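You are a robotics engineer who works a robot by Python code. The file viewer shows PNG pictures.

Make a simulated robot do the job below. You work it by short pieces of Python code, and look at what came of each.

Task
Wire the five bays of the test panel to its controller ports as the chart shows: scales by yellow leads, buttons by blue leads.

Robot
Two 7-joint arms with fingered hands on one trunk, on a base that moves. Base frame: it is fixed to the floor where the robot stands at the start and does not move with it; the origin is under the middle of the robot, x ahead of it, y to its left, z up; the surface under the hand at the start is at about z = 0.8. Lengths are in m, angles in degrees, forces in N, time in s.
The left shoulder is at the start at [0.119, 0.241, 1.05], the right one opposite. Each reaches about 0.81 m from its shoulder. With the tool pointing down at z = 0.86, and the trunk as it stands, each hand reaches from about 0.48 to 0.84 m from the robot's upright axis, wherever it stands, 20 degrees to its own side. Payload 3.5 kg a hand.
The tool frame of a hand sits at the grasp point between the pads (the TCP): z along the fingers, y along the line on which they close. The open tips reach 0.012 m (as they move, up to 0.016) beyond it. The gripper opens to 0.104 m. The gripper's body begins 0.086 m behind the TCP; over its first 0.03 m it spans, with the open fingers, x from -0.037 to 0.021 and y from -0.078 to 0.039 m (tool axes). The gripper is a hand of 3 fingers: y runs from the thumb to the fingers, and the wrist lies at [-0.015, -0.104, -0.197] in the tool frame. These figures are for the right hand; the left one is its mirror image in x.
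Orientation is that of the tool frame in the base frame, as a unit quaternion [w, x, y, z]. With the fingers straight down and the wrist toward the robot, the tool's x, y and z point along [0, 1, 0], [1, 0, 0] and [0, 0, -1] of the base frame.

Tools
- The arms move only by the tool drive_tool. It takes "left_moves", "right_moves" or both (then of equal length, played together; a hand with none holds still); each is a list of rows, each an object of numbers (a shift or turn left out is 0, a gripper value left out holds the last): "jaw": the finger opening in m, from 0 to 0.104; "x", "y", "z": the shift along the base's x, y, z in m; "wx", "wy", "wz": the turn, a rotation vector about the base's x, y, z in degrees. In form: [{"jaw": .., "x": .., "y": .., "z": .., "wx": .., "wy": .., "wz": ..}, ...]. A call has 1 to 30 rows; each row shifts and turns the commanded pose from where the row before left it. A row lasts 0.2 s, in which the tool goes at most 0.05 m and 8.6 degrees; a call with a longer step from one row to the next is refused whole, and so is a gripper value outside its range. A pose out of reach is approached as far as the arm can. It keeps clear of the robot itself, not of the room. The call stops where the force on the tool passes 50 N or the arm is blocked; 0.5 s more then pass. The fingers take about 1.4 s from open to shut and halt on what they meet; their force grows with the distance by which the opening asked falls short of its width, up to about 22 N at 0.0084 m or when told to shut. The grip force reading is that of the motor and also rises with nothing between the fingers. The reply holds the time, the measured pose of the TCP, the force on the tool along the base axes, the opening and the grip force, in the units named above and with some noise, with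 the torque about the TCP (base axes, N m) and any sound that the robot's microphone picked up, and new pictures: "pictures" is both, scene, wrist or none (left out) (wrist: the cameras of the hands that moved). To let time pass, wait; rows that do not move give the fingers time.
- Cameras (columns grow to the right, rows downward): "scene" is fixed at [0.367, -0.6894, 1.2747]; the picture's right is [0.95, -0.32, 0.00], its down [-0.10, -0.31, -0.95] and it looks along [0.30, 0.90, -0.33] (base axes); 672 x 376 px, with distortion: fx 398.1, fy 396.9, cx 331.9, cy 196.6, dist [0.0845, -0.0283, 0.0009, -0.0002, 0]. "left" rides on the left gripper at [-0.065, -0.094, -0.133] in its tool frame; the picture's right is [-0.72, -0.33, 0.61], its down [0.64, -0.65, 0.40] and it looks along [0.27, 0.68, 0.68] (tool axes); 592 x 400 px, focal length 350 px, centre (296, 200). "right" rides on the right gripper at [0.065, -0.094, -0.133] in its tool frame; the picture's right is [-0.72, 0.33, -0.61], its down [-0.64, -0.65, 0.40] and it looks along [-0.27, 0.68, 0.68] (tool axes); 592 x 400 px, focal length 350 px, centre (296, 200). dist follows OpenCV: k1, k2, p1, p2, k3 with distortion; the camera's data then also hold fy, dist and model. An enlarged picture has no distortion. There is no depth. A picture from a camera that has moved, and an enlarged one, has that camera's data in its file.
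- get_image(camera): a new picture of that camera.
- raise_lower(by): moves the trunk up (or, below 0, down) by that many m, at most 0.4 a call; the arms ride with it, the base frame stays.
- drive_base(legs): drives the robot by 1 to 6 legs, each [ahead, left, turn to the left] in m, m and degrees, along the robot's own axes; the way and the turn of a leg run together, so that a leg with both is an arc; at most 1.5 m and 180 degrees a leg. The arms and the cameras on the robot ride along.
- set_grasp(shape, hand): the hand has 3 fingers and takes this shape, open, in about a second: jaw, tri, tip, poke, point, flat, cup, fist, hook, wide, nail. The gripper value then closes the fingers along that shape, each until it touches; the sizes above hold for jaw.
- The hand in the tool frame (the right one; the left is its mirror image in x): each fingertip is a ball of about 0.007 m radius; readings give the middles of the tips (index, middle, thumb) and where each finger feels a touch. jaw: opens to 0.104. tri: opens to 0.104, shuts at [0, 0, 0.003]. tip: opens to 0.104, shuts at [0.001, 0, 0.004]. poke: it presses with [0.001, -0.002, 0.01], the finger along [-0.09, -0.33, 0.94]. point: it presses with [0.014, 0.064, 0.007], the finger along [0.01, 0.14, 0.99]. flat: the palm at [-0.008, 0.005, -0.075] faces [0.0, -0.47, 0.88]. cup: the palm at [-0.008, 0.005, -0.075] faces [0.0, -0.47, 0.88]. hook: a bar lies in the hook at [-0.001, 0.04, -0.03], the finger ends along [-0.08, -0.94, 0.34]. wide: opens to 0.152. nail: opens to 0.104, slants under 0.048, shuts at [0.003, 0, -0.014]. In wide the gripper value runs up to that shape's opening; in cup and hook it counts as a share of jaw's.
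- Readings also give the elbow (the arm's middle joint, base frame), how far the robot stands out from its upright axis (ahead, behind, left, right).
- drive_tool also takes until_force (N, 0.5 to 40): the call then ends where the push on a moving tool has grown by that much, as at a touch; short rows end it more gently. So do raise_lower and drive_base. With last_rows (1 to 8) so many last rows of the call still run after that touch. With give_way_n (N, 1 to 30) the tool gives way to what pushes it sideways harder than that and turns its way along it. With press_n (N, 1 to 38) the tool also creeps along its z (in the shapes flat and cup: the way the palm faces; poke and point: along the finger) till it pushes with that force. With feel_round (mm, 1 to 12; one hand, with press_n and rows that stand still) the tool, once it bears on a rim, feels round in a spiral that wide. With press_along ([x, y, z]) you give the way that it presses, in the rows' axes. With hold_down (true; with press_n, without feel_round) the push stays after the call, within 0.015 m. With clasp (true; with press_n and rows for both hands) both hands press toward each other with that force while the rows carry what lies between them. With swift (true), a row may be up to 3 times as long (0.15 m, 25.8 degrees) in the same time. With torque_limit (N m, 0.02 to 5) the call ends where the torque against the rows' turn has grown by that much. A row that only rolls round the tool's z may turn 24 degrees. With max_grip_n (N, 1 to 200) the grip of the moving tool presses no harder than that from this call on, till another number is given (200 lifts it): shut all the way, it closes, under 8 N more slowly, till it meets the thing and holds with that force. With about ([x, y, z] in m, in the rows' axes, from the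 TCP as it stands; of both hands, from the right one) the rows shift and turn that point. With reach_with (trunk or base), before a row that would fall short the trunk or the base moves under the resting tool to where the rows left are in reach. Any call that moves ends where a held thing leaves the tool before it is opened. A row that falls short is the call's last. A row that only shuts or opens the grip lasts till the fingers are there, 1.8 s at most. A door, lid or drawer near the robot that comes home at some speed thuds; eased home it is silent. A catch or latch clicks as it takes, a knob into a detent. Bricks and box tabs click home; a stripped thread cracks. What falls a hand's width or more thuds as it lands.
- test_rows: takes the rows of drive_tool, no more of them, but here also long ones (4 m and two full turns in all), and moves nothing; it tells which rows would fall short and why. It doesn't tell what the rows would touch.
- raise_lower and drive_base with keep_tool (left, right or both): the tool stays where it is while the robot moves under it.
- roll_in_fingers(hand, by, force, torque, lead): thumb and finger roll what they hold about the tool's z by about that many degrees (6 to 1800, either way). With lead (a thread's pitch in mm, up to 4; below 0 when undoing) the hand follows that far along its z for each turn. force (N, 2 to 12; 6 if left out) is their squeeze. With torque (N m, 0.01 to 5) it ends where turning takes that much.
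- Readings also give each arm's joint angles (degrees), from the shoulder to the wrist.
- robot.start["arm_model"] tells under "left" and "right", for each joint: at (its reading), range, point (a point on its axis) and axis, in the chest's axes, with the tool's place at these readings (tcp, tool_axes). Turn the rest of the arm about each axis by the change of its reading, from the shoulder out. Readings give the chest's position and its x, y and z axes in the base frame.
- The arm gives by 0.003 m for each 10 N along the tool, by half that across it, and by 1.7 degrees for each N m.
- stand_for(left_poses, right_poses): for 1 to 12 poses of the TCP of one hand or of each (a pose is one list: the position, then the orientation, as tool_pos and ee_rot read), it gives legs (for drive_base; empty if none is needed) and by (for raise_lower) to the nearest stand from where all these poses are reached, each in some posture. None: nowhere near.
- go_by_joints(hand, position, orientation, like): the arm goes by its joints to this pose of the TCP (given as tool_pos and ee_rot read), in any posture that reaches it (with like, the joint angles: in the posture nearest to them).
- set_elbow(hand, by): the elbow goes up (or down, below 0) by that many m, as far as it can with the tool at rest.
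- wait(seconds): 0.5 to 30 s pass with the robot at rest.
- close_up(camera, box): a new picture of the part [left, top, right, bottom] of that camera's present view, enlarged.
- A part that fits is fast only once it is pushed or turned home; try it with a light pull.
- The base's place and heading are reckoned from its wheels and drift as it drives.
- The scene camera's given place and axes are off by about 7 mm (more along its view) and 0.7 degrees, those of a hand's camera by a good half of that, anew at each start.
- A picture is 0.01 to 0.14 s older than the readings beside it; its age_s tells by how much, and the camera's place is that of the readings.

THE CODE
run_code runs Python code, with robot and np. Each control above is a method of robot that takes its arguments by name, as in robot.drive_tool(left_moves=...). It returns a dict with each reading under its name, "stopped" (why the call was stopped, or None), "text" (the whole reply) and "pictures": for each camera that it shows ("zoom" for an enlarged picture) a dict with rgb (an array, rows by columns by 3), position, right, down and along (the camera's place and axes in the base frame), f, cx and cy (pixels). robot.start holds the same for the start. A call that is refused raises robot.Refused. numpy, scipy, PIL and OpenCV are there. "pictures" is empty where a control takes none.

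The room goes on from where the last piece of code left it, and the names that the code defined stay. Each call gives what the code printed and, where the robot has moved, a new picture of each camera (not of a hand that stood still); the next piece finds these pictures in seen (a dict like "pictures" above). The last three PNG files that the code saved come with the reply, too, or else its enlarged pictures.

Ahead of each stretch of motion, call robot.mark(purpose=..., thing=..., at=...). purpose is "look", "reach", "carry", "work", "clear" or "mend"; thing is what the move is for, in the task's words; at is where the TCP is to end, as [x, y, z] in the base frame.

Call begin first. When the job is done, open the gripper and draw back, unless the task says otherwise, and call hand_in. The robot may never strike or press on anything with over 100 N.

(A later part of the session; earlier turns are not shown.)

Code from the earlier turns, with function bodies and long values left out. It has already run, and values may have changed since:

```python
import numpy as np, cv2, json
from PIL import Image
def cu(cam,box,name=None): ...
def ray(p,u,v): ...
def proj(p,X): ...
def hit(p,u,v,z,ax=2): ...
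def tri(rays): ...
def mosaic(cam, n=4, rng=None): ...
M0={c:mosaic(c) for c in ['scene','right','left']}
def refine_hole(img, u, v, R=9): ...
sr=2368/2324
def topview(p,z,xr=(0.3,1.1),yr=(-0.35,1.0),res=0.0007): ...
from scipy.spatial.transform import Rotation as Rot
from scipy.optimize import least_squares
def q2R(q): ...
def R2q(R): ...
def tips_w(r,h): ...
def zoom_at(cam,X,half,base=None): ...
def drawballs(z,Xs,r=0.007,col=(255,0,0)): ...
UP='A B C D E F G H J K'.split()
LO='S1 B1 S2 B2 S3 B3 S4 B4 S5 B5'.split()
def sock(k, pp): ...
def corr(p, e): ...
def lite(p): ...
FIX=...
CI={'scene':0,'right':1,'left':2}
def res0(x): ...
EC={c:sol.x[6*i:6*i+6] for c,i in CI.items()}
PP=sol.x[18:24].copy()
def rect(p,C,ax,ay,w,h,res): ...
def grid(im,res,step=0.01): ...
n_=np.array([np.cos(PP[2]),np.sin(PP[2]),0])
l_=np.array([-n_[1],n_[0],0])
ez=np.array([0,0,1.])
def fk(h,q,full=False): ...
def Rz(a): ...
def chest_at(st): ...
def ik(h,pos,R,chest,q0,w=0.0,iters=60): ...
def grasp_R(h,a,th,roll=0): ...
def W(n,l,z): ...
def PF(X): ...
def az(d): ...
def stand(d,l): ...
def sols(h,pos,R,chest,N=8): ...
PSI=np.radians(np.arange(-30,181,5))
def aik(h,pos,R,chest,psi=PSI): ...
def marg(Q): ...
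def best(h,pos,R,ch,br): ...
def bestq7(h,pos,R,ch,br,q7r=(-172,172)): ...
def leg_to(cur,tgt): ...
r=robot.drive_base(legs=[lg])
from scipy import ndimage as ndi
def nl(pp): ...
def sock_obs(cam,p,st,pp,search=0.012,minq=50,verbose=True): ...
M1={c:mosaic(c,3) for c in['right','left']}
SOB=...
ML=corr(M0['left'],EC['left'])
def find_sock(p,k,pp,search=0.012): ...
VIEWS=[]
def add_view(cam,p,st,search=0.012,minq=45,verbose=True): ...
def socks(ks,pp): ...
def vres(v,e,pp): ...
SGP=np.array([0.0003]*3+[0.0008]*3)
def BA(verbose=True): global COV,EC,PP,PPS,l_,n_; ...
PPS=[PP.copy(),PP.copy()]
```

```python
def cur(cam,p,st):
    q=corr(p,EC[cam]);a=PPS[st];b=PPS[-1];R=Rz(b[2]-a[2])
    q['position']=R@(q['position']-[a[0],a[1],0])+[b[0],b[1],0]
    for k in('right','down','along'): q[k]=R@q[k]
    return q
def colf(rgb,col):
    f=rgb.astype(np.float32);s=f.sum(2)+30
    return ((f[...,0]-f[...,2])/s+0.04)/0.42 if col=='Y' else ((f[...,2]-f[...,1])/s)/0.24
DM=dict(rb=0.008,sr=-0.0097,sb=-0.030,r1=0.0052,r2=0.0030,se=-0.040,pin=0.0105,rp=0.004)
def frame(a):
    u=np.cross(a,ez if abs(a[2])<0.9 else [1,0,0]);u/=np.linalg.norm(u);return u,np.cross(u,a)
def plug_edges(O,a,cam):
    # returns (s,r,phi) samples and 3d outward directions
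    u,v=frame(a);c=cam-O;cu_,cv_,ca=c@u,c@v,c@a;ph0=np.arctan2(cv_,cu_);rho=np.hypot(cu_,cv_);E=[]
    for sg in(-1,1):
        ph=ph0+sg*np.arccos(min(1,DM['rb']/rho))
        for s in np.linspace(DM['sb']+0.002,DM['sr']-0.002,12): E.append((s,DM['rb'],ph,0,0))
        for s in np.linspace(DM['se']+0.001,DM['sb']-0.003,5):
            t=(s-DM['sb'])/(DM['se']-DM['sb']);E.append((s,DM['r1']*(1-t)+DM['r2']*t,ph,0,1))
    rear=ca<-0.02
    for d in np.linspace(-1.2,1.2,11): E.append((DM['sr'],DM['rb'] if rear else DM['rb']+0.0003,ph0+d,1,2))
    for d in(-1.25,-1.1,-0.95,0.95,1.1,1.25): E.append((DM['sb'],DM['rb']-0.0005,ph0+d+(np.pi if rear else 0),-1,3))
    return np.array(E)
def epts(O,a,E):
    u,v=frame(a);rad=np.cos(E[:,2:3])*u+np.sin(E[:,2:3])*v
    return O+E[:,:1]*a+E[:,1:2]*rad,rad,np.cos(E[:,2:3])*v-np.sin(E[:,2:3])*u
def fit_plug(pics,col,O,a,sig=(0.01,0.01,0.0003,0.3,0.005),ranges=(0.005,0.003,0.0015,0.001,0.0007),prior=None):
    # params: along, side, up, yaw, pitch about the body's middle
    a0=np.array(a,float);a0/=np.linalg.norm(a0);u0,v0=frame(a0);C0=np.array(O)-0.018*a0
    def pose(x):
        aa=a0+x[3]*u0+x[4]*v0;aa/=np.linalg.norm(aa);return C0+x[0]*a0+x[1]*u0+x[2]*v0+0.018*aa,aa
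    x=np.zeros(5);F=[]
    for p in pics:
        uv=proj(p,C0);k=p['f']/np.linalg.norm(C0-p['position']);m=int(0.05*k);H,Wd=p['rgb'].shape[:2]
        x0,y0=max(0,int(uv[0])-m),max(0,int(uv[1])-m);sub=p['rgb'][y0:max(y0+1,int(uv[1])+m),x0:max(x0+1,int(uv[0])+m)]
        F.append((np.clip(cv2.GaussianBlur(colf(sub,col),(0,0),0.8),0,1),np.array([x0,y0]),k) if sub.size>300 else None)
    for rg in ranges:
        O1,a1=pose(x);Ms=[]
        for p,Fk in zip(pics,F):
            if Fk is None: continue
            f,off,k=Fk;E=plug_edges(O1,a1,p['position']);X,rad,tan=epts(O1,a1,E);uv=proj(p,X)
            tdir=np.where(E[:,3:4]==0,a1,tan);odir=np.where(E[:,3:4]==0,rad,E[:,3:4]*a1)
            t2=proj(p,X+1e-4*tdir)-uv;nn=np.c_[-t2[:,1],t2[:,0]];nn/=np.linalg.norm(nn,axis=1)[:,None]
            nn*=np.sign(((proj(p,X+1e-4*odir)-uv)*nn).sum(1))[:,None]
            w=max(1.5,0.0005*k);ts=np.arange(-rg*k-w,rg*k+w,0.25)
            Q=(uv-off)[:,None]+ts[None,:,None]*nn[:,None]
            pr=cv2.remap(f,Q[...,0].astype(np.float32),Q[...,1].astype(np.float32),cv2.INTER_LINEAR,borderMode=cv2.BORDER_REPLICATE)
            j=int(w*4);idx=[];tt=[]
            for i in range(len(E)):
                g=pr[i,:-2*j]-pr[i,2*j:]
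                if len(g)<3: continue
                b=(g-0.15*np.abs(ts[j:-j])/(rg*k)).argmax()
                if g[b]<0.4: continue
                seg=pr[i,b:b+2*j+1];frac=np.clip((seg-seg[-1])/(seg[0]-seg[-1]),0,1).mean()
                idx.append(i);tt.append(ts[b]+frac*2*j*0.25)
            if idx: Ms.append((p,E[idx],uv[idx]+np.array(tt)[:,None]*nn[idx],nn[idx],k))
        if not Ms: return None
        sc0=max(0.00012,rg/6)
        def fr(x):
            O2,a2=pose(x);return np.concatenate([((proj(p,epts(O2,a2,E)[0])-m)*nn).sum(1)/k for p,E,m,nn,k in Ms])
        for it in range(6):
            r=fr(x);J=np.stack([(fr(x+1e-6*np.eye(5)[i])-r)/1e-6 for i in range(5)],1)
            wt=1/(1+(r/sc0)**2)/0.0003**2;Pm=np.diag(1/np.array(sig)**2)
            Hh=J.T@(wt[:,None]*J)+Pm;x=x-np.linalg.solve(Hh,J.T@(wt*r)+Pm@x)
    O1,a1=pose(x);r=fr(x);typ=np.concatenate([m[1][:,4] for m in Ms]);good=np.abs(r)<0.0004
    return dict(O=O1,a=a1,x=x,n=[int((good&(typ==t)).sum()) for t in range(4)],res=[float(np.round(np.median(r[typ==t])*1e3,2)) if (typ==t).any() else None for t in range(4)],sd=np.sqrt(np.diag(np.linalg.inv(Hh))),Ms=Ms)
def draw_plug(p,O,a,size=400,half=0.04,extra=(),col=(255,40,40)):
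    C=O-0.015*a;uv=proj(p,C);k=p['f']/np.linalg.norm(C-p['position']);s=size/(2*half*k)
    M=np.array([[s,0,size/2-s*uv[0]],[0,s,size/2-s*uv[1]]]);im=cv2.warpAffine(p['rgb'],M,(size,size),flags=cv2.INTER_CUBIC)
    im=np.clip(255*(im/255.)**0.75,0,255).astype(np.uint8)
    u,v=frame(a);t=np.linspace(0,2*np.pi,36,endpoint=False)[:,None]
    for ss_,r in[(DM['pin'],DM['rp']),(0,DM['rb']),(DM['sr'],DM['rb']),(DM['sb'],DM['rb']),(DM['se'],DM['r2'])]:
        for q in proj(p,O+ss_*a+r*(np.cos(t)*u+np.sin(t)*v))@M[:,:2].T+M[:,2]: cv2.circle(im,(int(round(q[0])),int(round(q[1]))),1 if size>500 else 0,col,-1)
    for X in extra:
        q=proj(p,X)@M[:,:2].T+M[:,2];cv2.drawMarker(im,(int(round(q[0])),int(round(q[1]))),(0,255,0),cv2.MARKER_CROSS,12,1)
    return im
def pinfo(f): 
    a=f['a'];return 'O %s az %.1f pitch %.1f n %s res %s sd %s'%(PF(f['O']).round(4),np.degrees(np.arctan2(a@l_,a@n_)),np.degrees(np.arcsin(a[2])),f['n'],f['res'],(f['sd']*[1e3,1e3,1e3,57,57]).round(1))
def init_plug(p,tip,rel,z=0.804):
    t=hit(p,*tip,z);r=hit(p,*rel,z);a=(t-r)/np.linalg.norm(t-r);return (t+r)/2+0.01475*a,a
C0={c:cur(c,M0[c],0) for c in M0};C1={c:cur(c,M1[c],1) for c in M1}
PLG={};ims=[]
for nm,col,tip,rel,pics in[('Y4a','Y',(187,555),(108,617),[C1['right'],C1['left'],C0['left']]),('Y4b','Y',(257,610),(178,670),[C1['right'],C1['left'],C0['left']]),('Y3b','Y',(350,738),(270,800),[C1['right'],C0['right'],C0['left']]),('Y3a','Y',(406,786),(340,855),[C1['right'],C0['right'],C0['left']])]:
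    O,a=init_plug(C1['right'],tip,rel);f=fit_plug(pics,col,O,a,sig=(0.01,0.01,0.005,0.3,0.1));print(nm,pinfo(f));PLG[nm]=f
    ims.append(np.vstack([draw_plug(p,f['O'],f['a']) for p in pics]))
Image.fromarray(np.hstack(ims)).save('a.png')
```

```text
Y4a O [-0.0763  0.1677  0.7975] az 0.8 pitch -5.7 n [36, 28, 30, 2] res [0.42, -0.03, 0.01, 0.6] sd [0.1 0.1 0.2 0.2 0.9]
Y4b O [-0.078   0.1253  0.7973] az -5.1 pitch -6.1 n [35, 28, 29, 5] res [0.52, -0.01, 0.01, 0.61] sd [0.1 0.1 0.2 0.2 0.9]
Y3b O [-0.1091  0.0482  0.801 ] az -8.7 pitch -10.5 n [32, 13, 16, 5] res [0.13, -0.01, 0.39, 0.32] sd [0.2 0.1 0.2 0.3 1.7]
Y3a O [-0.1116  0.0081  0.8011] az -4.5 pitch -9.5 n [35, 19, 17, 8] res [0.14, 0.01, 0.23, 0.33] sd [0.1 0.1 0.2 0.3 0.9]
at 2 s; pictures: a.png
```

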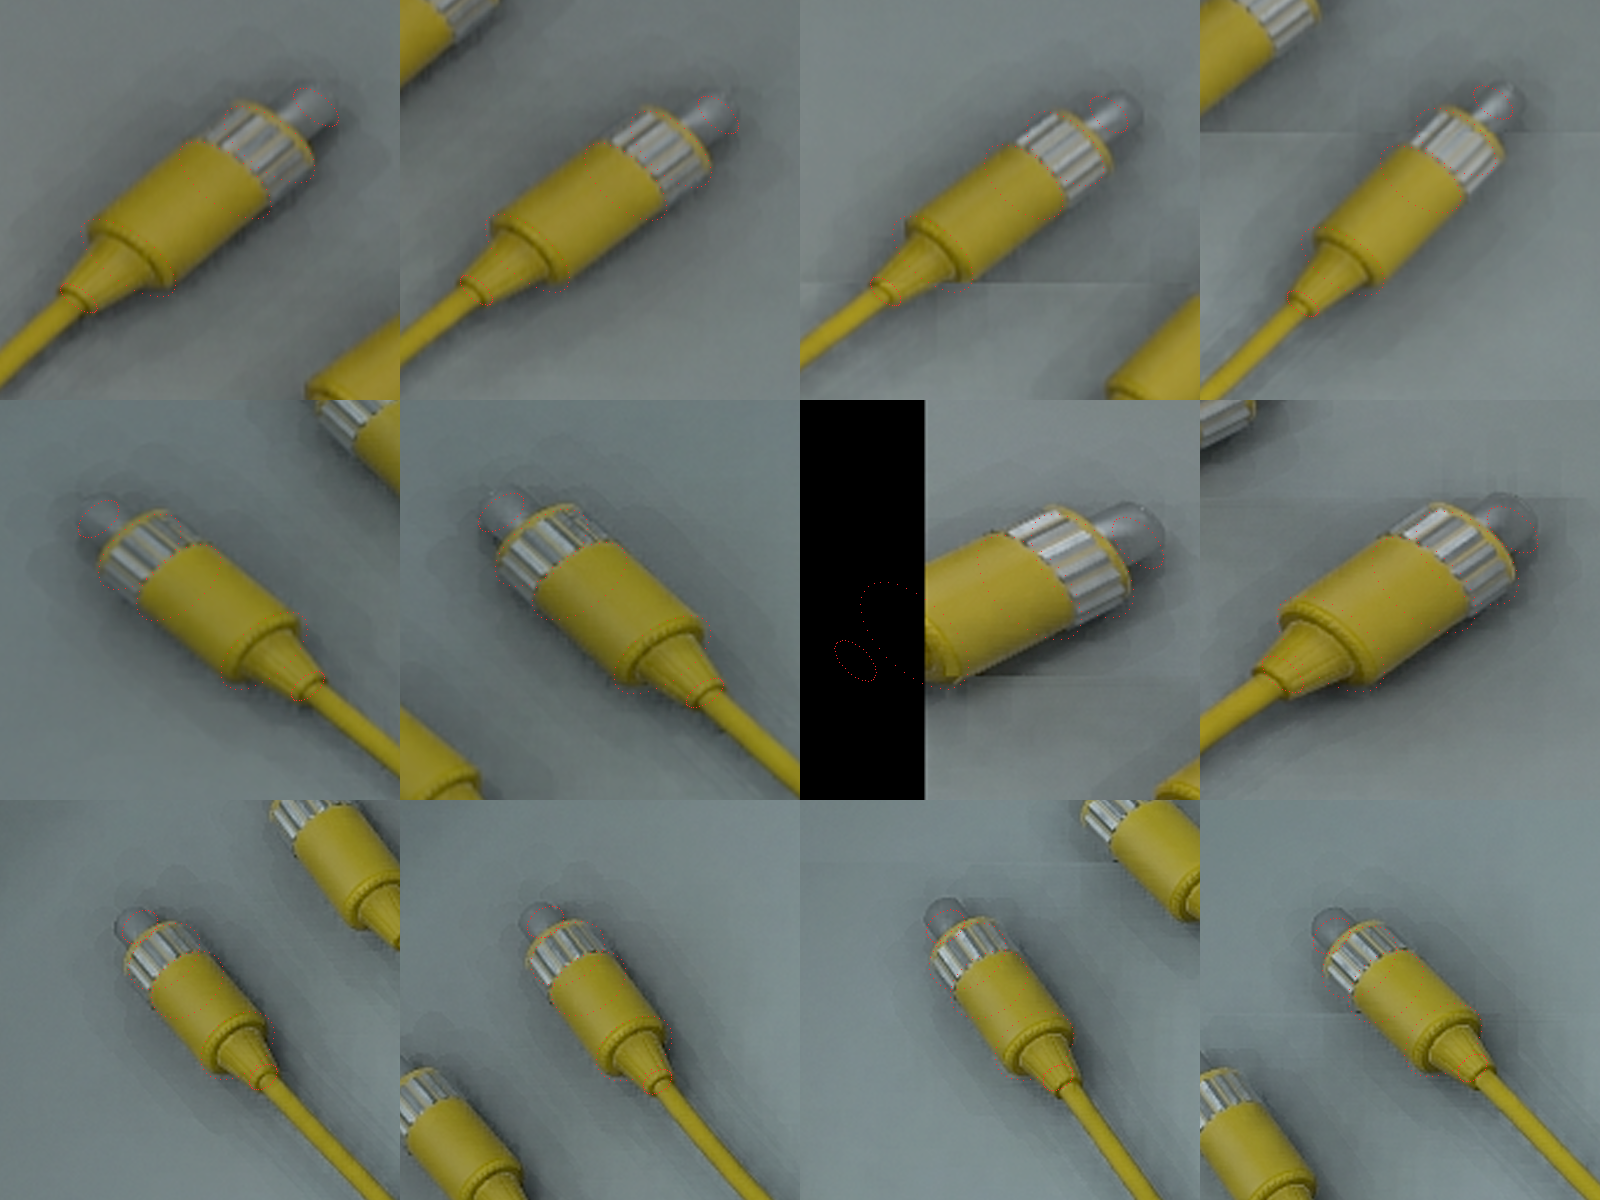

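```python
DM['rb']=0.0076
for nm,col,tip,rel,pics in[('Y4a','Y',(187,555),(108,617),[C1['right'],C1['left']]),('Y4b','Y',(257,610),(178,670),[C1['right'],C1['left']]),('Y3b','Y',(350,738),(270,800),[C1['right'],C0['left']]),('Y3a','Y',(406,786),(340,855),[C1['right'],C0['right'],C0['left']])]:
    O,a=init_plug(C1['right'],tip,rel);f=fit_plug(pics,col,O,a,sig=(0.01,0.01,0.005,0.3,0.002));print(nm,pinfo(f));PLG[nm]=f
ims=[]
for nm,col,tip,rel in[('Ba1','B',(714,802),(609,767)),('Ba2','B',(699,877),(589,844)),('Y2a','Y',(885,789),(828,843)),('Y2b','Y',(936,841),(882,899)),('Y1a','Y',(1075,912),(1059,992)),('Y1b','Y',(1131,940),(1119,1021)),('Bb1','B',(40,893),(194,957))]:
    O,a=init_plug(C0['right'],np.array(tip)*sr,np.array(rel)*sr);pics=[C0['right'],C0['scene']]
    f=fit_plug(pics,col,O,a,sig=(0.01,0.01,0.005,0.3,0.002));print(nm,pinfo(f));PLG[nm]=f
    ims.append(np.vstack([draw_plug(p,f['O'],f['a'],280) for p in pics]))
Image.fromarray(np.hstack(ims)).save('a.png')
```

```text
Y4a O [-0.0766  0.1677  0.8012] az 0.8 pitch -0.0 n [48, 20, 22, 12] res [0.12, 0.05, 0.07, 0.22] sd [0.1 0.  0.2 0.2 0.1]
Y4b O [-0.0783  0.1253  0.8011] az -5.1 pitch -0.0 n [48, 20, 22, 12] res [0.15, 0.09, 0.06, 0.18] sd [0.1 0.  0.2 0.2 0.1]
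Y3b O [-0.106   0.0469  0.7994] az -10.8 pitch 0.0 n [48, 20, 22, 10] res [0.12, 0.08, 0.01, 0.25] sd [0.2 0.1 0.4 0.3 0.1]
Y3a O [-0.1126  0.0074  0.8067] az -5.8 pitch -0.0 n [63, 24, 7, 12] res [0.17, 0.1, 0.48, 0.04] sd [0.1 0.1 0.2 0.2 0.1]
Ba1 O [-0.1446 -0.2575  0.803 ] az -76.9 pitch 0.0 n [44, 20, 18, 12] res [0.09, 0.12, 0.04, 0.13] sd [0.1 0.1 0.1 0.4 0.1]
Ba2 O [-0.1839 -0.267   0.803 ] az -76.9 pitch 0.0 n [44, 18, 18, 12] res [0.11, 0.03, 0.03, 0.14] sd [0.1 0.1 0.1 0.3 0.1]
Y2a O [-0.0921 -0.3407  0.803 ] az -19.8 pitch -0.0 n [42, 17, 21, 6] res [0.1, 0.21, 0.03, 0.28] sd [0.1 0.1 0.1 0.4 0.1]
Y2b O [-0.1053 -0.3777  0.8033] az -19.5 pitch -0.0 n [38, 17, 20, 6] res [0.09, 0.06, 0.05, 0.28] sd [0.1 0.1 0.1 0.3 0.1]
Y1a O [-0.097  -0.4762  0.8028] az 4.8 pitch 0.0 n [38, 15, 15, 6] res [0.07, 0.05, 0.03, 0.39] sd [0.1 0.1 0.1 0.3 0.1]
Y1b O [-0.0935 -0.5165  0.8027] az 4.7 pitch 0.0 n [38, 16, 15, 7] res [0.04, 0.06, 0.05, 0.19] sd [0.1 0.1 0.1 0.3 0.1]
Bb1 O [-0.311  -0.0871  0.8029] az 91.2 pitch 0.0 n [46, 14, 17, 8] res [0.09, 0.05, 0.01, 0.15] sd [0.1 0.1 0.2 0.3 0.1]
at 2 s; pictures: a.png
```

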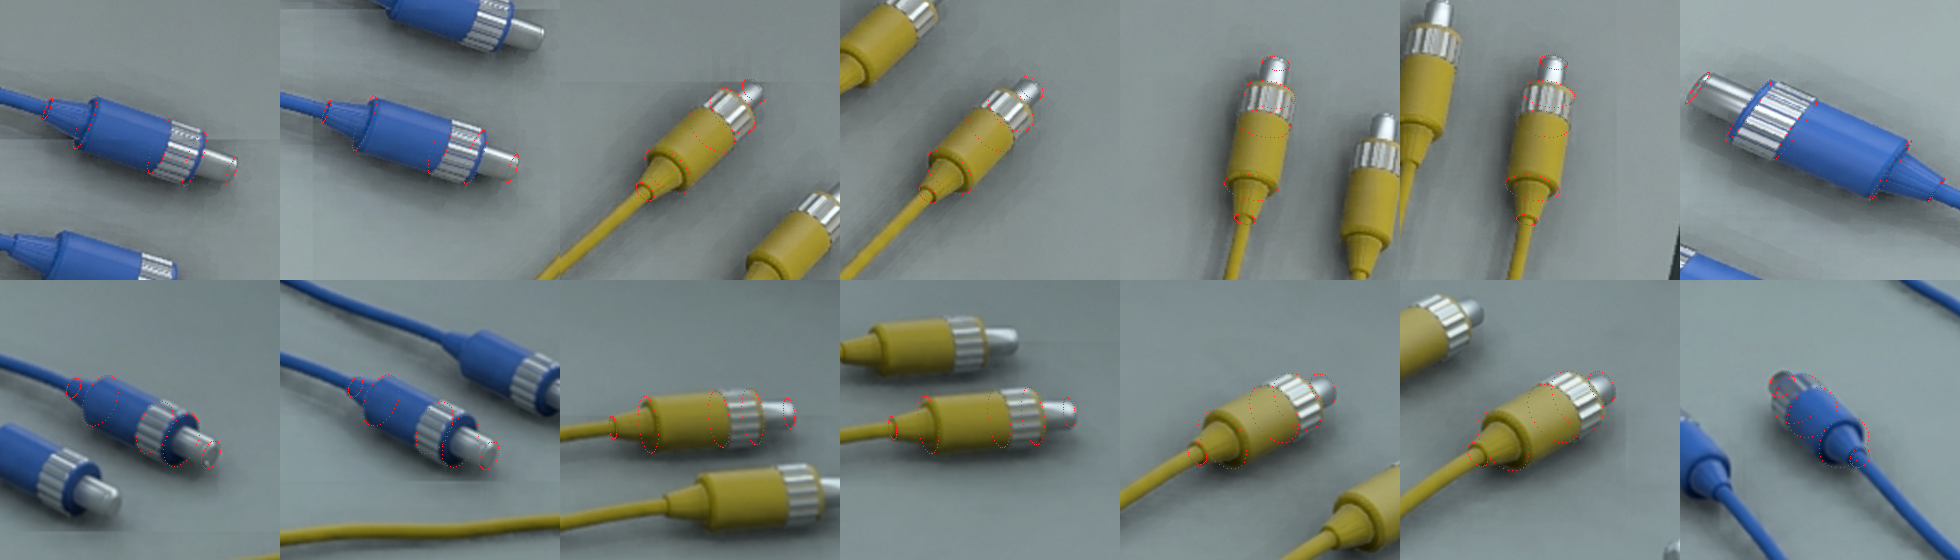

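```python
DM['rb']=0.0075;DM['r1']=0.005;DM['r2']=0.0029
ZP=0.803;TH=20;ST=-0.022
RD=r
def chest(): return np.array(RD['chest position']),np.array(RD['chest axes']).T
def gpose(h,O,a,dz=0.0,th=None,roll=0):
    R=grasp_R(h,a,TH if th is None else th,roll);return np.array([*(O+ST*a)[:2],ZP+0.007+dz]),R
f=PLG['Ba1'];p,R=gpose('right',f['O'],f['a'],0.17)
a=aik('right',p,R,chest());m=marg(a['m'])
for i in range(10,36,3): print(int(np.degrees(PSI[i])),a['m'][i].round(),m[i].round(),PF(a['el'][i]).round(2))
for dz in(0.07,0): print(best('right',gpose('right',f['O'],f['a'],dz)[0],R,chest(),'m'))
q0=np.array(RD['right_joint angles']);q1=a['m'][24];cp,cR=chest()
for t in np.linspace(0,1,11):
    pos,Rt,P,Ax=fk('right',q0+(q1-q0)*t,True);pw=cR@pos+cp;print(round(t,1),PF(pw).round(3),'cam',PF(pw+cR@Rt@[0.065,-0.094,-0.133]).round(2),'wrist',PF(cR@P[5]+cp).round(2))
```

```text
20 [  75.    5.  -19.  111.    4. -129.   -3.] -14.0 [-0.34 -0.3   0.92]
35 [  80.   15.  -29.  111.   22. -126.   12.] -11.0 [-0.34 -0.35  0.94]
50 [  88.   25.  -41.  111.   37. -119.   25.] -4.0 [-0.34 -0.4   0.98]
65 [  98.   33.  -55.  111.   49. -111.   36.] 4.0 [-0.35 -0.43  1.03]
80 [ 111.   38.  -72.  111.   59. -100.   43.] 15.0 [-0.36 -0.45  1.08]
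95 [126.  40. -91. 111.  67. -89.  49.] 26.0 [-0.38 -0.46  1.13]
110 [ 141.   38. -110.  111.   75.  -77.   53.] 29.0 [-0.4  -0.45  1.19]
125 [ 154.   32. -126.  111.   82.  -64.   56.] 16.0 [-0.42 -0.43  1.24]
140 [ 164.   24. -140.  111.   89.  -52.   57.] 6.0 [-0.44 -0.39  1.28]
(np.float64(28.54529784097862), [114, 41, -95, 115, 54, -84, 56], [-0.37, -0.47, 1.08], 95)
(np.float64(29.2603289007574), [100, 41, -92, 115, 42, -83, 57], [-0.37, -0.47, 1.02], 90)
0.0 [-0.246 -0.022  1.266] cam [-0.34  0.04  1.4 ] wrist [-0.35 -0.04  1.46]
0.1 [-0.251  0.054  1.267] cam [-0.33  0.05  1.42] wrist [-0.33 -0.05  1.45]
0.2 [-0.278  0.11   1.299] cam [-0.31  0.03  1.45] wrist [-0.31 -0.07  1.42]
0.3 [-0.294  0.129  1.356] cam [-0.27 -0.01  1.46] wrist [-0.29 -0.09  1.4 ]
0.4 [-0.275  0.112  1.414] cam [-0.22 -0.05  1.44] wrist [-0.28 -0.11  1.37]
0.5 [-0.216  0.068  1.443] cam [-0.18 -0.09  1.38] wrist [-0.27 -0.12  1.34]
0.6 [-0.135  0.009  1.419] cam [-0.16 -0.12  1.3 ] wrist [-0.26 -0.14  1.31]
0.7 [-0.066 -0.054  1.337] cam [-0.17 -0.13  1.22] wrist [-0.25 -0.16  1.28]
0.8 [-0.038 -0.116  1.214] cam [-0.2  -0.14  1.16] wrist [-0.25 -0.18  1.24]
0.9 [-0.068 -0.176  1.084] cam [-0.24 -0.14  1.12] wrist [-0.26 -0.19  1.21]
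1.0 [-0.15  -0.236  0.98 ] cam [-0.27 -0.15  1.08] wrist [-0.26 -0.21  1.17]
at 2 s; pictures: none, as the robot has not moved
```

```python
def jpath(h,q1,show=False):
    q0=np.array(RD[h+'_joint angles']);cp,cR=chest();T=[]
    for t in np.linspace(0,1,21):
        pos,Rt=fk(h,q0+(q1-q0)*t);T.append(cR@pos+cp)
    T=np.array(T);d=T[-1]-T[0];s=np.clip((T-T[0])@d/(d@d),0,1);dev=np.linalg.norm(T-T[0]-s[:,None]*d,axis=1)
    if show: print(PF(T[::2]).round(2))
    return dev.max().round(3),PF(T)[:,0].max().round(3)
for n,l,z in[(-0.15,-0.236,0.98),(-0.2,-0.22,1.03),(-0.24,-0.2,1.03),(-0.24,-0.15,1.08),(-0.2,-0.15,1.1),(-0.2,-0.1,1.1)]:
  for yw,th in[(-77,20),(-77,0),(-55,20)]:
    R=grasp_R('right',az(yw),th);a=aik('right',W(n,l,z),R,chest());m=marg(a['m'])
    print((n,l,z,yw,th),[(int(np.degrees(PSI[i])),int(m[i]),*map(float,jpath('right',a['m'][i]))) for i in(22,25,28)])
```

```text
(-0.15, -0.236, 0.98, -77, 20) [(80, 14, 0.212, -0.033), (95, 25, 0.2, -0.042), (110, 28, 0.19, -0.053)]
(-0.15, -0.236, 0.98, -77, 0) [(80, 31, 0.223, -0.028), (95, 35, 0.198, -0.039), (110, 23, 0.177, -0.05)]
(-0.15, -0.236, 0.98, -55, 20) [(80, 30, 0.206, -0.039), (95, 31, 0.184, -0.05), (110, 24, 0.165, -0.061)]
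(-0.2, -0.22, 1.03, -77, 20) [(80, 4, 0.246, -0.083), (95, 17, 0.235, -0.092), (110, 22, 0.224, -0.102)]
(-0.2, -0.22, 1.03, -77, 0) [(80, 24, 0.229, -0.08), (95, 29, 0.212, -0.09), (110, 14, 0.195, -0.099)]
(-0.2, -0.22, 1.03, -55, 20) [(80, 22, 0.232, -0.091), (95, 25, 0.216, -0.101), (110, 16, 0.202, -0.111)]
(-0.24, -0.2, 1.03, -77, 20) [(80, -1, 0.26, -0.123), (95, 11, 0.251, -0.132), (110, 21, 0.242, -0.142)]
(-0.24, -0.2, 1.03, -77, 0) [(80, 19, 0.238, -0.122), (95, 21, 0.222, -0.131), (110, 13, 0.208, -0.141)]
(-0.24, -0.2, 1.03, -55, 20) [(80, 16, 0.245, -0.132), (95, 18, 0.232, -0.142), (110, 16, 0.22, -0.153)]
(-0.24, -0.15, 1.08, -77, 20) [(80, -7, 0.294, -0.131), (95, 4, 0.286, -0.139), (110, 17, 0.28, -0.148)]
(-0.24, -0.15, 1.08, -77, 0) [(80, 12, 0.275, -0.133), (95, 25, 0.264, -0.142), (110, 16, 0.253, -0.151)]
(-0.24, -0.15, 1.08, -55, 20) [(80, 9, 0.283, -0.142), (95, 22, 0.273, -0.151), (110, 19, 0.264, -0.161)]
(-0.2, -0.15, 1.1, -77, 20) [(80, -2, 0.294, -0.094), (95, 8, 0.286, -0.101), (110, 20, 0.278, -0.109)]
(-0.2, -0.15, 1.1, -77, 0) [(80, 15, 0.278, -0.094), (95, 27, 0.266, -0.102), (110, 17, 0.255, -0.111)]
(-0.2, -0.15, 1.1, -55, 20) [(80, 13, 0.283, -0.103), (95, 25, 0.272, -0.112), (110, 19, 0.262, -0.12)]
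(-0.2, -0.1, 1.1, -77, 20) [(80, -4, 0.303, -0.096), (95, 5, 0.297, -0.103), (110, 17, 0.292, -0.112)]
(-0.2, -0.1, 1.1, -77, 0) [(80, 12, 0.285, -0.099), (95, 23, 0.276, -0.108), (110, 22, 0.268, -0.117)]
(-0.2, -0.1, 1.1, -55, 20) [(80, 10, 0.292, -0.107), (95, 21, 0.284, -0.116), (110, 23, 0.277, -0.125)]
at 2 s; pictures: none, as the robot has not moved
```

```python
def clearance(X):
    Q=PF(X);n,l,z=Q[...,0],Q[...,1],Q[...,2]
    box=np.linalg.norm(np.stack([np.maximum(-n,0),np.maximum(np.abs(l)-0.28,0),np.maximum(z-1.006,0)],-1),axis=-1)
    A=np.array([0.01,1.006]);B=np.array([0.104,1.213]);d=B-A;P2=np.stack([n,z],-1);t=np.clip((P2-A)@d/(d@d),0,1)
    chart=np.hypot(np.linalg.norm(P2-A-t[...,None]*d,axis=-1),np.maximum(np.abs(l)-0.21,0))
    return np.minimum(box,chart)
f=PLG['Ba1'];p,R=gpose('right',f['O'],f['a'],0.17);a=aik('right',p,R,chest());q1=a['m'][28]
cp,cR=chest();q0=np.array(RD['right_joint angles']);cl=[]
for t in np.linspace(0,1,41):
    pos,Rt=fk('right',q0+(q1-q0)*t);X=(np.array([[0,0.074,0.01],[0,-0.068,0.01],[0.065,-0.094,-0.133],[-0.03,0.074,-0.02]])@Rt.T+pos)@cR.T+cp;cl.append(clearance(X).min())
print(min(cl),q1.round())
CMD={}
def upd(r):
    global RD;RD=r
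    return r
def meas(h): return np.array(RD[h+'_tool_pos']),q2R(RD[h+'_ee_rot'])
def now(h): return CMD[h] if h in CMD else meas(h)
def brief(h,r=None):
    r=r or RD;p,R=np.array(r[h+'_tool_pos']),q2R(r[h+'_ee_rot'])
    print('t',r['clock'],'stopped',r['stopped'],'| PF',PF(p).round(4),'F',np.round([np.dot(r[h+'_force'],x) for x in(n_,l_,ez)],1),'w',r[h+'_grip_width'],'g',r[h+'_gripper_force'],'q',np.round(r[h+'_joint angles']).astype(int).tolist(),end=' ')
    if h in CMD: print('err',((p-CMD[h][0])@np.stack([n_,l_,ez],1)*1e3).round(1),np.degrees(Rot.from_matrix(R@CMD[h][1].T).magnitude()).round(1),end='')
    print()
    for ln in r['text'].split('\n'):
        if ':' not in ln or not ln.startswith(('clock','left_','right_','trunk','robot x','stands','chest')) or 'touch' in ln: print('   >',ln)
def rows_from(h,poses,jaws=None):
    p0,R0_=now(h);rows=[]
    for i,(p,R) in enumerate(poses):
        d=p-p0;w=np.degrees(Rot.from_matrix(R@R0_.T).as_rotvec())
        row=dict(x=float(d[0]),y=float(d[1]),z=float(d[2]),wx=float(w[0]),wy=float(w[1]),wz=float(w[2]))
        if jaws is not None and jaws[i] is not None: row['jaw']=float(jaws[i])
        rows.append(row);p0,R0_=p,R
    return rows
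def bez(P,t):
    P=[np.array(x,float) for x in P]
    while len(P)>1: P=[(1-t)*a+t*b for a,b in zip(P[:-1],P[1:])]
    return P[0]
def path(h,ctrl,R1,vmax=0.042,wmax=8.0,rspan=(0,1),nmin=2,start=None,via=None):
    # smooth Bezier from the present pose; via: optional rotation midway
    p0,Ra=start or now(h);P=[p0]+list(ctrl);ts=np.linspace(0,1,301);X=np.array([bez(P,t) for t in ts])
    u=np.clip((ts-rspan[0])/(rspan[1]-rspan[0]),0,1);u=0.5*u+0.5*u*u*(3-2*u)
    if via is None:
        rv=Rot.from_matrix(R1@Ra.T).as_rotvec();Rs=Rot.from_rotvec(u[:,None]*rv)*Rot.from_matrix(Ra)
    else: Rs=Rot.from_matrix(np.array([via(x) for x in u]))
    ds=np.hypot(np.linalg.norm(np.diff(X,axis=0),axis=1)/vmax,np.degrees((Rs[1:]*Rs[:-1].inv()).magnitude())/wmax*1.0)
    ds=np.maximum(ds,1e-9);s=np.r_[0,np.cumsum(ds)];L=s[-1]
    N=max(nmin,int(np.ceil(L+1.3)))
    v=np.minimum(1,np.minimum(np.arange(N)+0.9,N-np.arange(N)-0.3)/2.0)
    while v.sum()<L: N+=1;v=np.minimum(1,np.minimum(np.arange(N)+0.9,N-np.arange(N)-0.3)/2.0)
    sv=np.cumsum(v)/v.sum()*L;idx=np.interp(sv,s,np.arange(301));out=[]
    for k in idx:
        i=min(int(k),299);fr=k-i
        out.append((X[i]*(1-fr)+X[i+1]*fr,(Rot.from_rotvec(fr*(Rs[i+1]*Rs[i].inv()).as_rotvec())*Rs[i]).as_matrix()))
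    return out
def run(h,poses,jaws=None,test=True,**kw):
    rows=rows_from(h,poses,jaws)
    r=upd(robot.drive_tool(**{h+'_moves':rows},**kw))
    if r['stopped'] or any(k in kw for k in('press_n','give_way_n')): CMD.pop(h,None)
    else: CMD[h]=poses[-1]
    brief(h);return r
def test(h,poses):
    t=robot.test_rows(**{h+'_moves':rows_from(h,poses)});return t['text']
robot.mark(purpose='reach',thing='blue lead for bay 5 button',at=gpose('right',f['O'],f['a'])[0].tolist())
r=upd(robot.go_by_joints(hand='right',position=p.tolist(),orientation=[float(x) for x in R2q(R)],like=q1.tolist()));CMD['right']=(p,R);brief('right')
ps=path('right',[gpose('right',f['O'],f['a'],0.06)[0]],R,nmin=5)
print(len(ps),test('right',ps))
if not r['stopped']: r=run('right',ps,[0.03]*len(ps));print(r['text'])
```

```text
0.04543167267883332 [ 141.   38. -110.  111.   75.  -77.   53.]
t 6.5 stopped None | PF [-0.1498 -0.2363  0.9799] F [ 0.5  0.5 -0.7] w 0.1037 g 0.1 q [137, 39, -105, 110, 73, -80, 52] err [-0.2 -0.2 -0.1] 0.4
5 every row is in reach
right fingertips at the last pose, as now bent (base frame): [[0.808, 0.119, 0.865], [0.815, 0.104, 0.87], [0.703, 0.067, 0.868]]
t 7.9 stopped None | PF [-0.1484 -0.2353  0.8694] F [ 0.3  0.3 -0.3] w 0.0326 g 0.1 q [127, 38, -113, 115, 58, -74, 64] err [ 1.2  0.8 -0.6] 0.1
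   > right joints allow a turn about the tool's z of: [140.0, -190.0]
clock: 7.9
left_tool_pos: [0.5348, 0.6227, 1.2071]
left_ee_rot: [0.0, 0.644, 0.765, 0.0]
left_force: [0.1, -0.7, 0.1]
left_ft_torque: [-0.01, 0.0, 0.01]
left_grip_width: 0.1033
left_gripper_force: 0.1
left_shape: jaw
left_fingertips: [[-0.0058, 0.0588, 0.0036], [0.0111, 0.0591, 0.0039], [-0.0001, -0.0593, 0.0017]]
left_joint angles: [148.1, 61.3, -68.9, 90.7, 92.9, -115.3, 30.5]
left_elbow: [0.297, 0.7035, 1.1676]
right_tool_pos: [0.7576, 0.0922, 0.8694]
right_ee_rot: [0.145, 0.541, 0.823, -0.095]
right_force: [0.2, 0.3, -0.3]
right_ft_torque: [-0.02, 0.0, -0.02]
right_grip_width: 0.0326
right_gripper_force: 0.1
right_shape: jaw
right_fingertips: [[0.0056, 0.0233, 0.0042], [-0.0111, 0.0228, 0.004], [-0.0004, -0.0254, 0.0029]]
right_joint angles: [126.9, 38.5, -112.9, 115.2, 57.9, -73.9, 64.0]
right_elbow: [0.5739, -0.1656, 1.1262]
right joints allow a turn about the tool's z of: [140.0, -190.0]
trunk travel left (down, up): [-0.15, 0.604]
robot x, y, heading: [0.1502, 0.1769, 9.9]
stands out: [0.644, 0.24, 0.561, 0.477]
chest position: [0.2502, 0.1934, 1.0558]
chest axes: [[0.9463, 0.1637, -0.2789], [-0.1705, 0.9854, -0.0001], [0.2748, 0.0476, 0.9603]]
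at 8 s; pictures: scene, right
```

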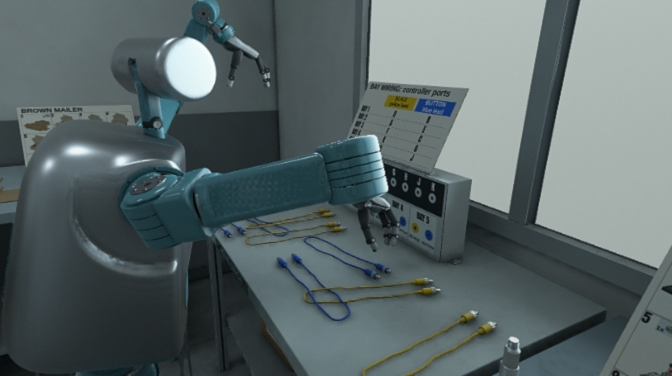

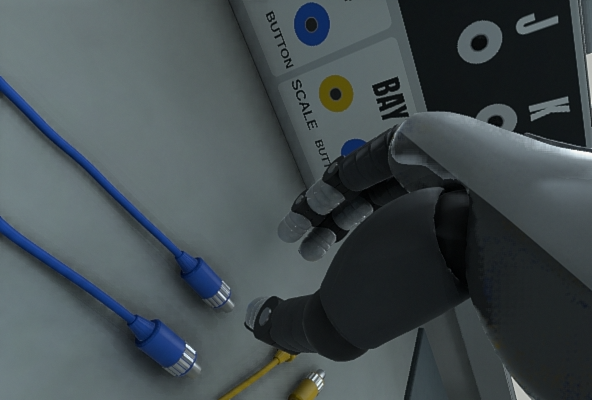

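```python
def look(cam):
    r=robot.get_image(camera=cam);return r['pictures'][cam],r
p0,rr=look('right');print({k:v for k,v in rr.items() if k not in('pictures','text')}.keys());print(lite(p0),lite(seen['right']))
Mh=mosaic('right',3);print(lite(Mh))
add_view('right',Mh,1);BA()
T=tips_w(RD,'right');zt=zoom_at('right',T.mean(0),80,p0)
Image.fromarray(drawballs(corr(zt,EC['right']),T)).resize((1184,800)).save('b.png')
ims=[]
for nm in('Ba1','Ba2'):
    z=cur('right',zoom_at('right',PLG[nm]['O']-0.015*PLG[nm]['a'],60,p0),1)
    f=fit_plug([z],'B',PLG[nm]['O'],PLG[nm]['a']);print(nm,pinfo(f),f['x']);ims.append(draw_plug(z,f['O'],f['a'],800,0.035))
    f=fit_plug([z,cur('scene',M0['scene'],0)],'B',PLG[nm]['O'],PLG[nm]['a'],sig=(0.01,0.01,0.005,0.3,0.002));print(nm,pinfo(f),f['x'])
Image.fromarray(np.hstack(ims)).save('a.png')
Tq=tips_w(RD,'right');zs=zoom_at('scene',Tq.mean(0)+[0,0,0.02],56);Image.fromarray(drawballs(cur('scene',zs,0),Tq)).resize((1344,756)).save('c.png')
```

```text
dict_keys(['stopped', 'taken'])
{'position': array([0.6308, 0.1516, 0.9711]), 'right': array([ 0.4854, -0.2982,  0.8219]), 'down': array([-0.3068, -0.9384, -0.1592]), 'along': array([ 0.8187, -0.1749, -0.5469]), 'f': 350.2, 'cx': 296.0, 'cy': 200.0, 'age_s': 0.042} {'position': array([0.6308, 0.1516, 0.9711]), 'right': array([ 0.4854, -0.2982,  0.8219]), 'down': array([-0.3068, -0.9384, -0.1592]), 'along': array([ 0.8187, -0.1749, -0.5469]), 'f': 350.2, 'cx': 296.0, 'cy': 200.0, 'age_s': 0.042}
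{'position': array([0.6308, 0.1516, 0.9711]), 'right': array([ 0.4854, -0.2982,  0.8219]), 'down': array([-0.3068, -0.9384, -0.1592]), 'along': array([ 0.8187, -0.1749, -0.5469]), 'f': 1052.4, 'cx': 889.5214163335239, 'cy': 601.0279840091378}
right J(-0.2,2.7|72) B4(-0.5,3.1|70) S5(-0.3,3.1|72)
E mm/mrad
 [[ -1.7  -2.1  -0.9   6.2  -0.9 -10.9]
 [ -0.4  -0.    1.4  -4.6   2.3  -6.7]
 [ -0.9  -2.8  -4.8   7.9  -5.   -7.8]] 
sd [1.2 0.6 1.1 0.6 1.3 0.8 0.5 0.5 0.7 1.1 1.1 1.1 0.5 0.6 0.7 1.5 1.  1. ]
PP [0.8602 0.3505 0.1814 0.8594 0.1    0.052 ] 10.39 sd [0.7 0.5 1.5] [0.7  0.13 0.05]
fix [-0.9 -1.3  0.2 -0.1 -1.4  0.2  1.5  2.4  0.6  0.2  0.7 -0.5  0.4  0.4  0.2  0.1] views [0.3 0.6 0.4 0.3 0.4 1. ]
Ba1 O [-0.1409 -0.2605  0.8031] az -76.8 pitch 0.0 n [24, 8, 10, 6] res [-0.03, -0.17, -0.13, -0.2] sd [0.2 0.2 0.3 0.5 0.3] [ 0.0034 -0.0022  0.0001 -0.0026  0.0001]
Ba1 O [-0.143  -0.2588  0.8061] az -76.5 pitch 0.0 n [41, 15, 11, 10] res [0.08, -0.06, 0.03, -0.04] sd [0.2 0.1 0.2 0.3 0.1] [ 0.0012 -0.0004  0.0031 -0.0074 -0.0001]
Ba2 O [-0.181  -0.2701  0.8031] az -76.8 pitch 0.0 n [23, 9, 9, 6] res [-0.08, -0.12, -0.13, -0.25] sd [0.3 0.1 0.3 0.4 0.3] [ 0.0033 -0.0013  0.0001 -0.0029  0.0002]
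Ba2 O [-0.1824 -0.2682  0.8062] az -76.5 pitch 0.0 n [41, 16, 10, 10] res [0.04, -0.03, 0.12, -0.04] sd [0.1 0.1 0.1 0.3 0.1] [ 0.0011 -0.0003  0.0032 -0.0075 -0.    ]
at 8 s; pictures: b.png, a.png, c.png
```

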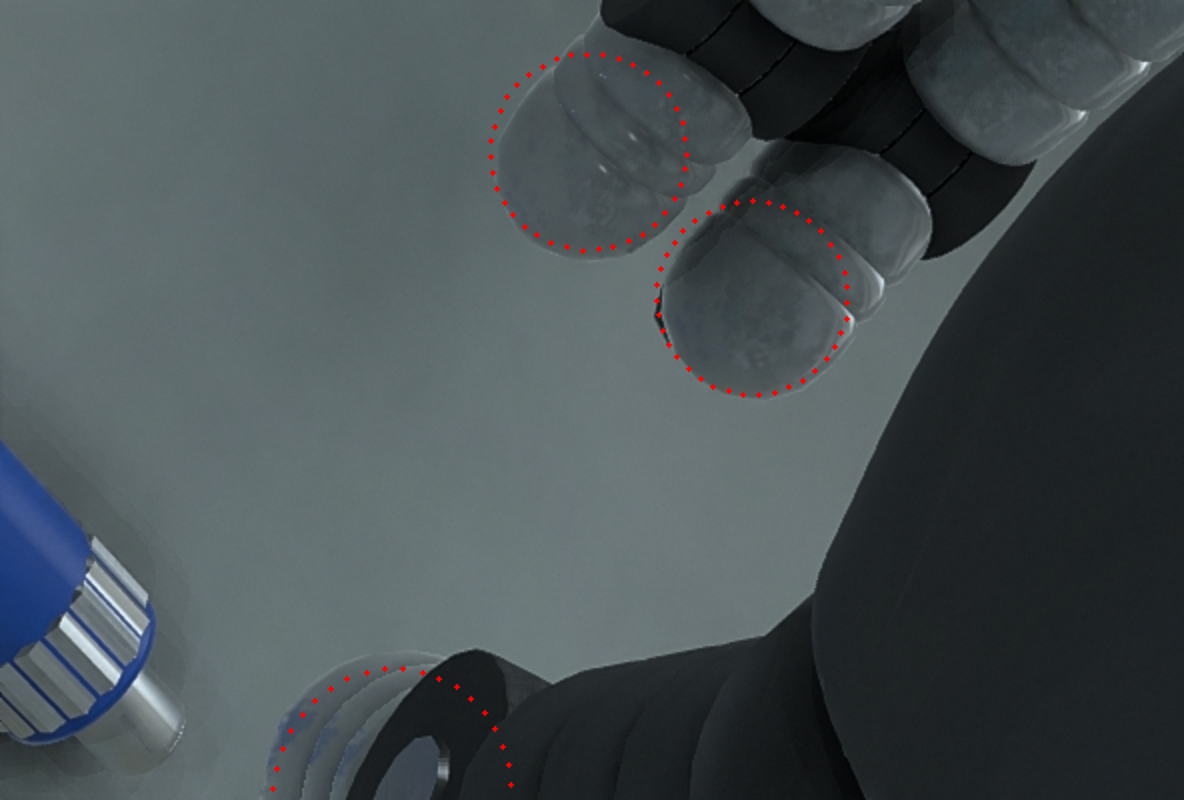

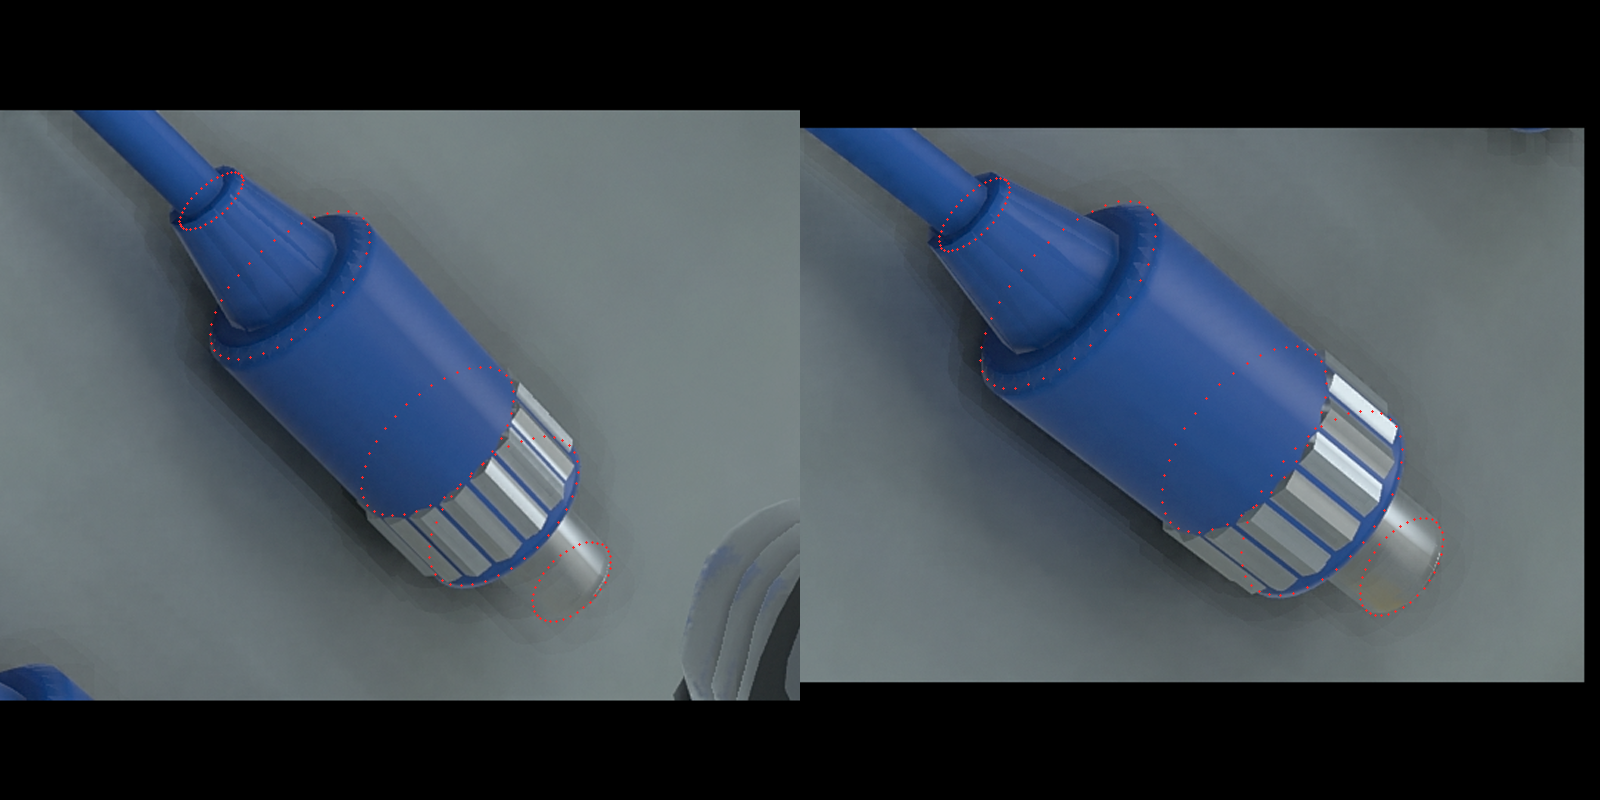

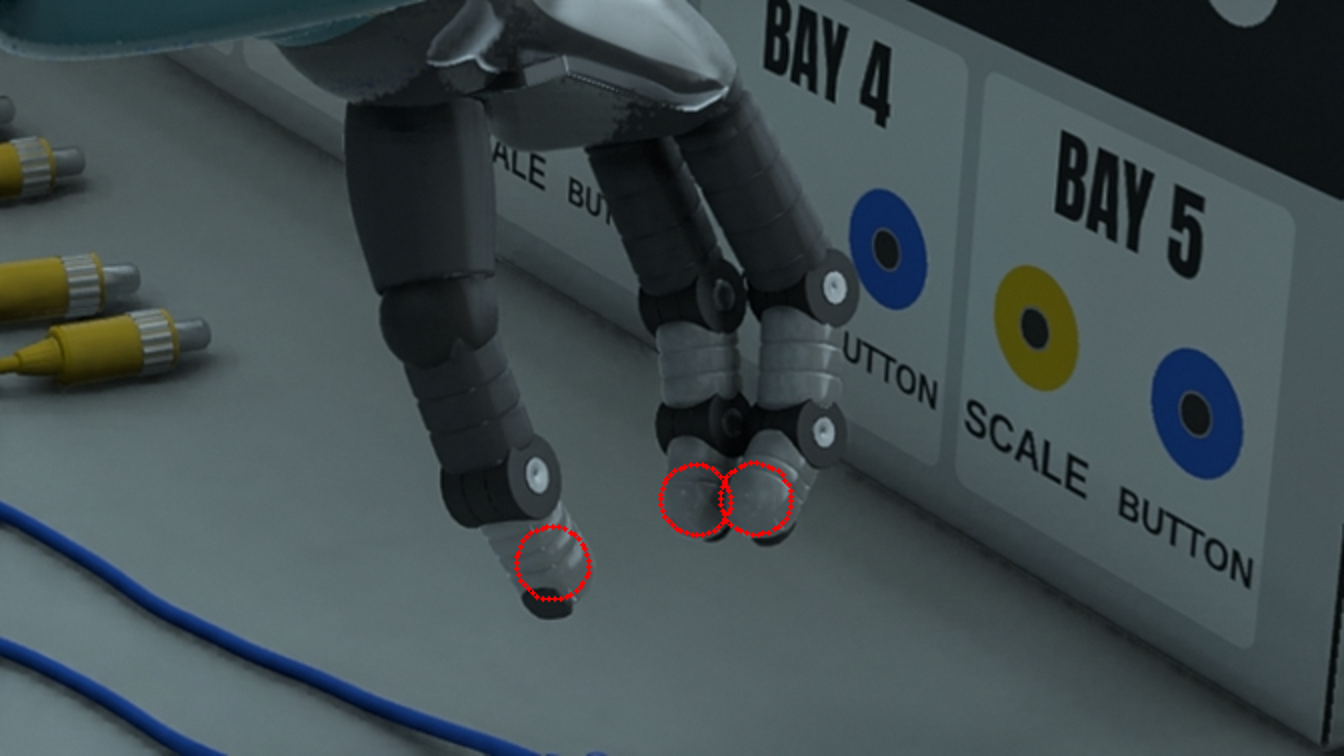

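```python
FIX+=[('right',lite(zt),T[0],(594/2,161/2),0.0005),('right',lite(zt),T[1],(757/2,303/2),0.0005)]
BA()
zs=zoom_at('scene',Tq.mean(0),28);im=drawballs(cur('scene',zs,0),Tq);Image.fromarray(np.clip(255*(im/255.)**0.7,0,255).astype(np.uint8)).resize((1344,756),Image.BICUBIC).save('a.png')
zs=zoom_at('scene',Tq.mean(0)+[0,0,0.1],130);Image.fromarray(np.clip(255*(zs['rgb']/255.)**0.7,0,255).astype(np.uint8)).resize((1344,756),Image.BICUBIC).save('b.png')
pl,_=look('left');zs=zoom_at('scene',tips_w(RD,'left').mean(0)+[-0.05,0,0.1],90);Image.fromarray(np.clip(255*(zs['rgb']/255.)**0.7,0,255).astype(np.uint8)).resize((1344,756),Image.BICUBIC).save('c.png')
```

```text
E mm/mrad
 [[ -1.8  -2.2  -0.9   6.   -0.8 -10.8]
 [ -0.6  -0.4   1.6  -4.7   2.2  -6.9]
 [ -1.   -2.8  -4.4   7.6  -5.   -7.8]] 
sd [1.2 0.6 1.1 0.6 1.2 0.8 0.3 0.3 0.7 1.1 1.  1.1 0.5 0.5 0.6 1.4 1.  1. ]
PP [0.8604 0.3508 0.1815 0.8591 0.1    0.052 ] 10.4 sd [0.6 0.4 1.4] [0.67 0.13 0.05]
fix [-0.9 -1.3  0.2 -0.2 -1.5  0.1  1.4  2.3  0.9  0.7  1.1  0.   0.6  0.3  0.3 -0.  -0.4 -0.7 -0.4 -0.2] views [0.3 0.6 0.4 0.3 0.4 0.9]
at 8 s; pictures: a.png, b.png, c.png
```

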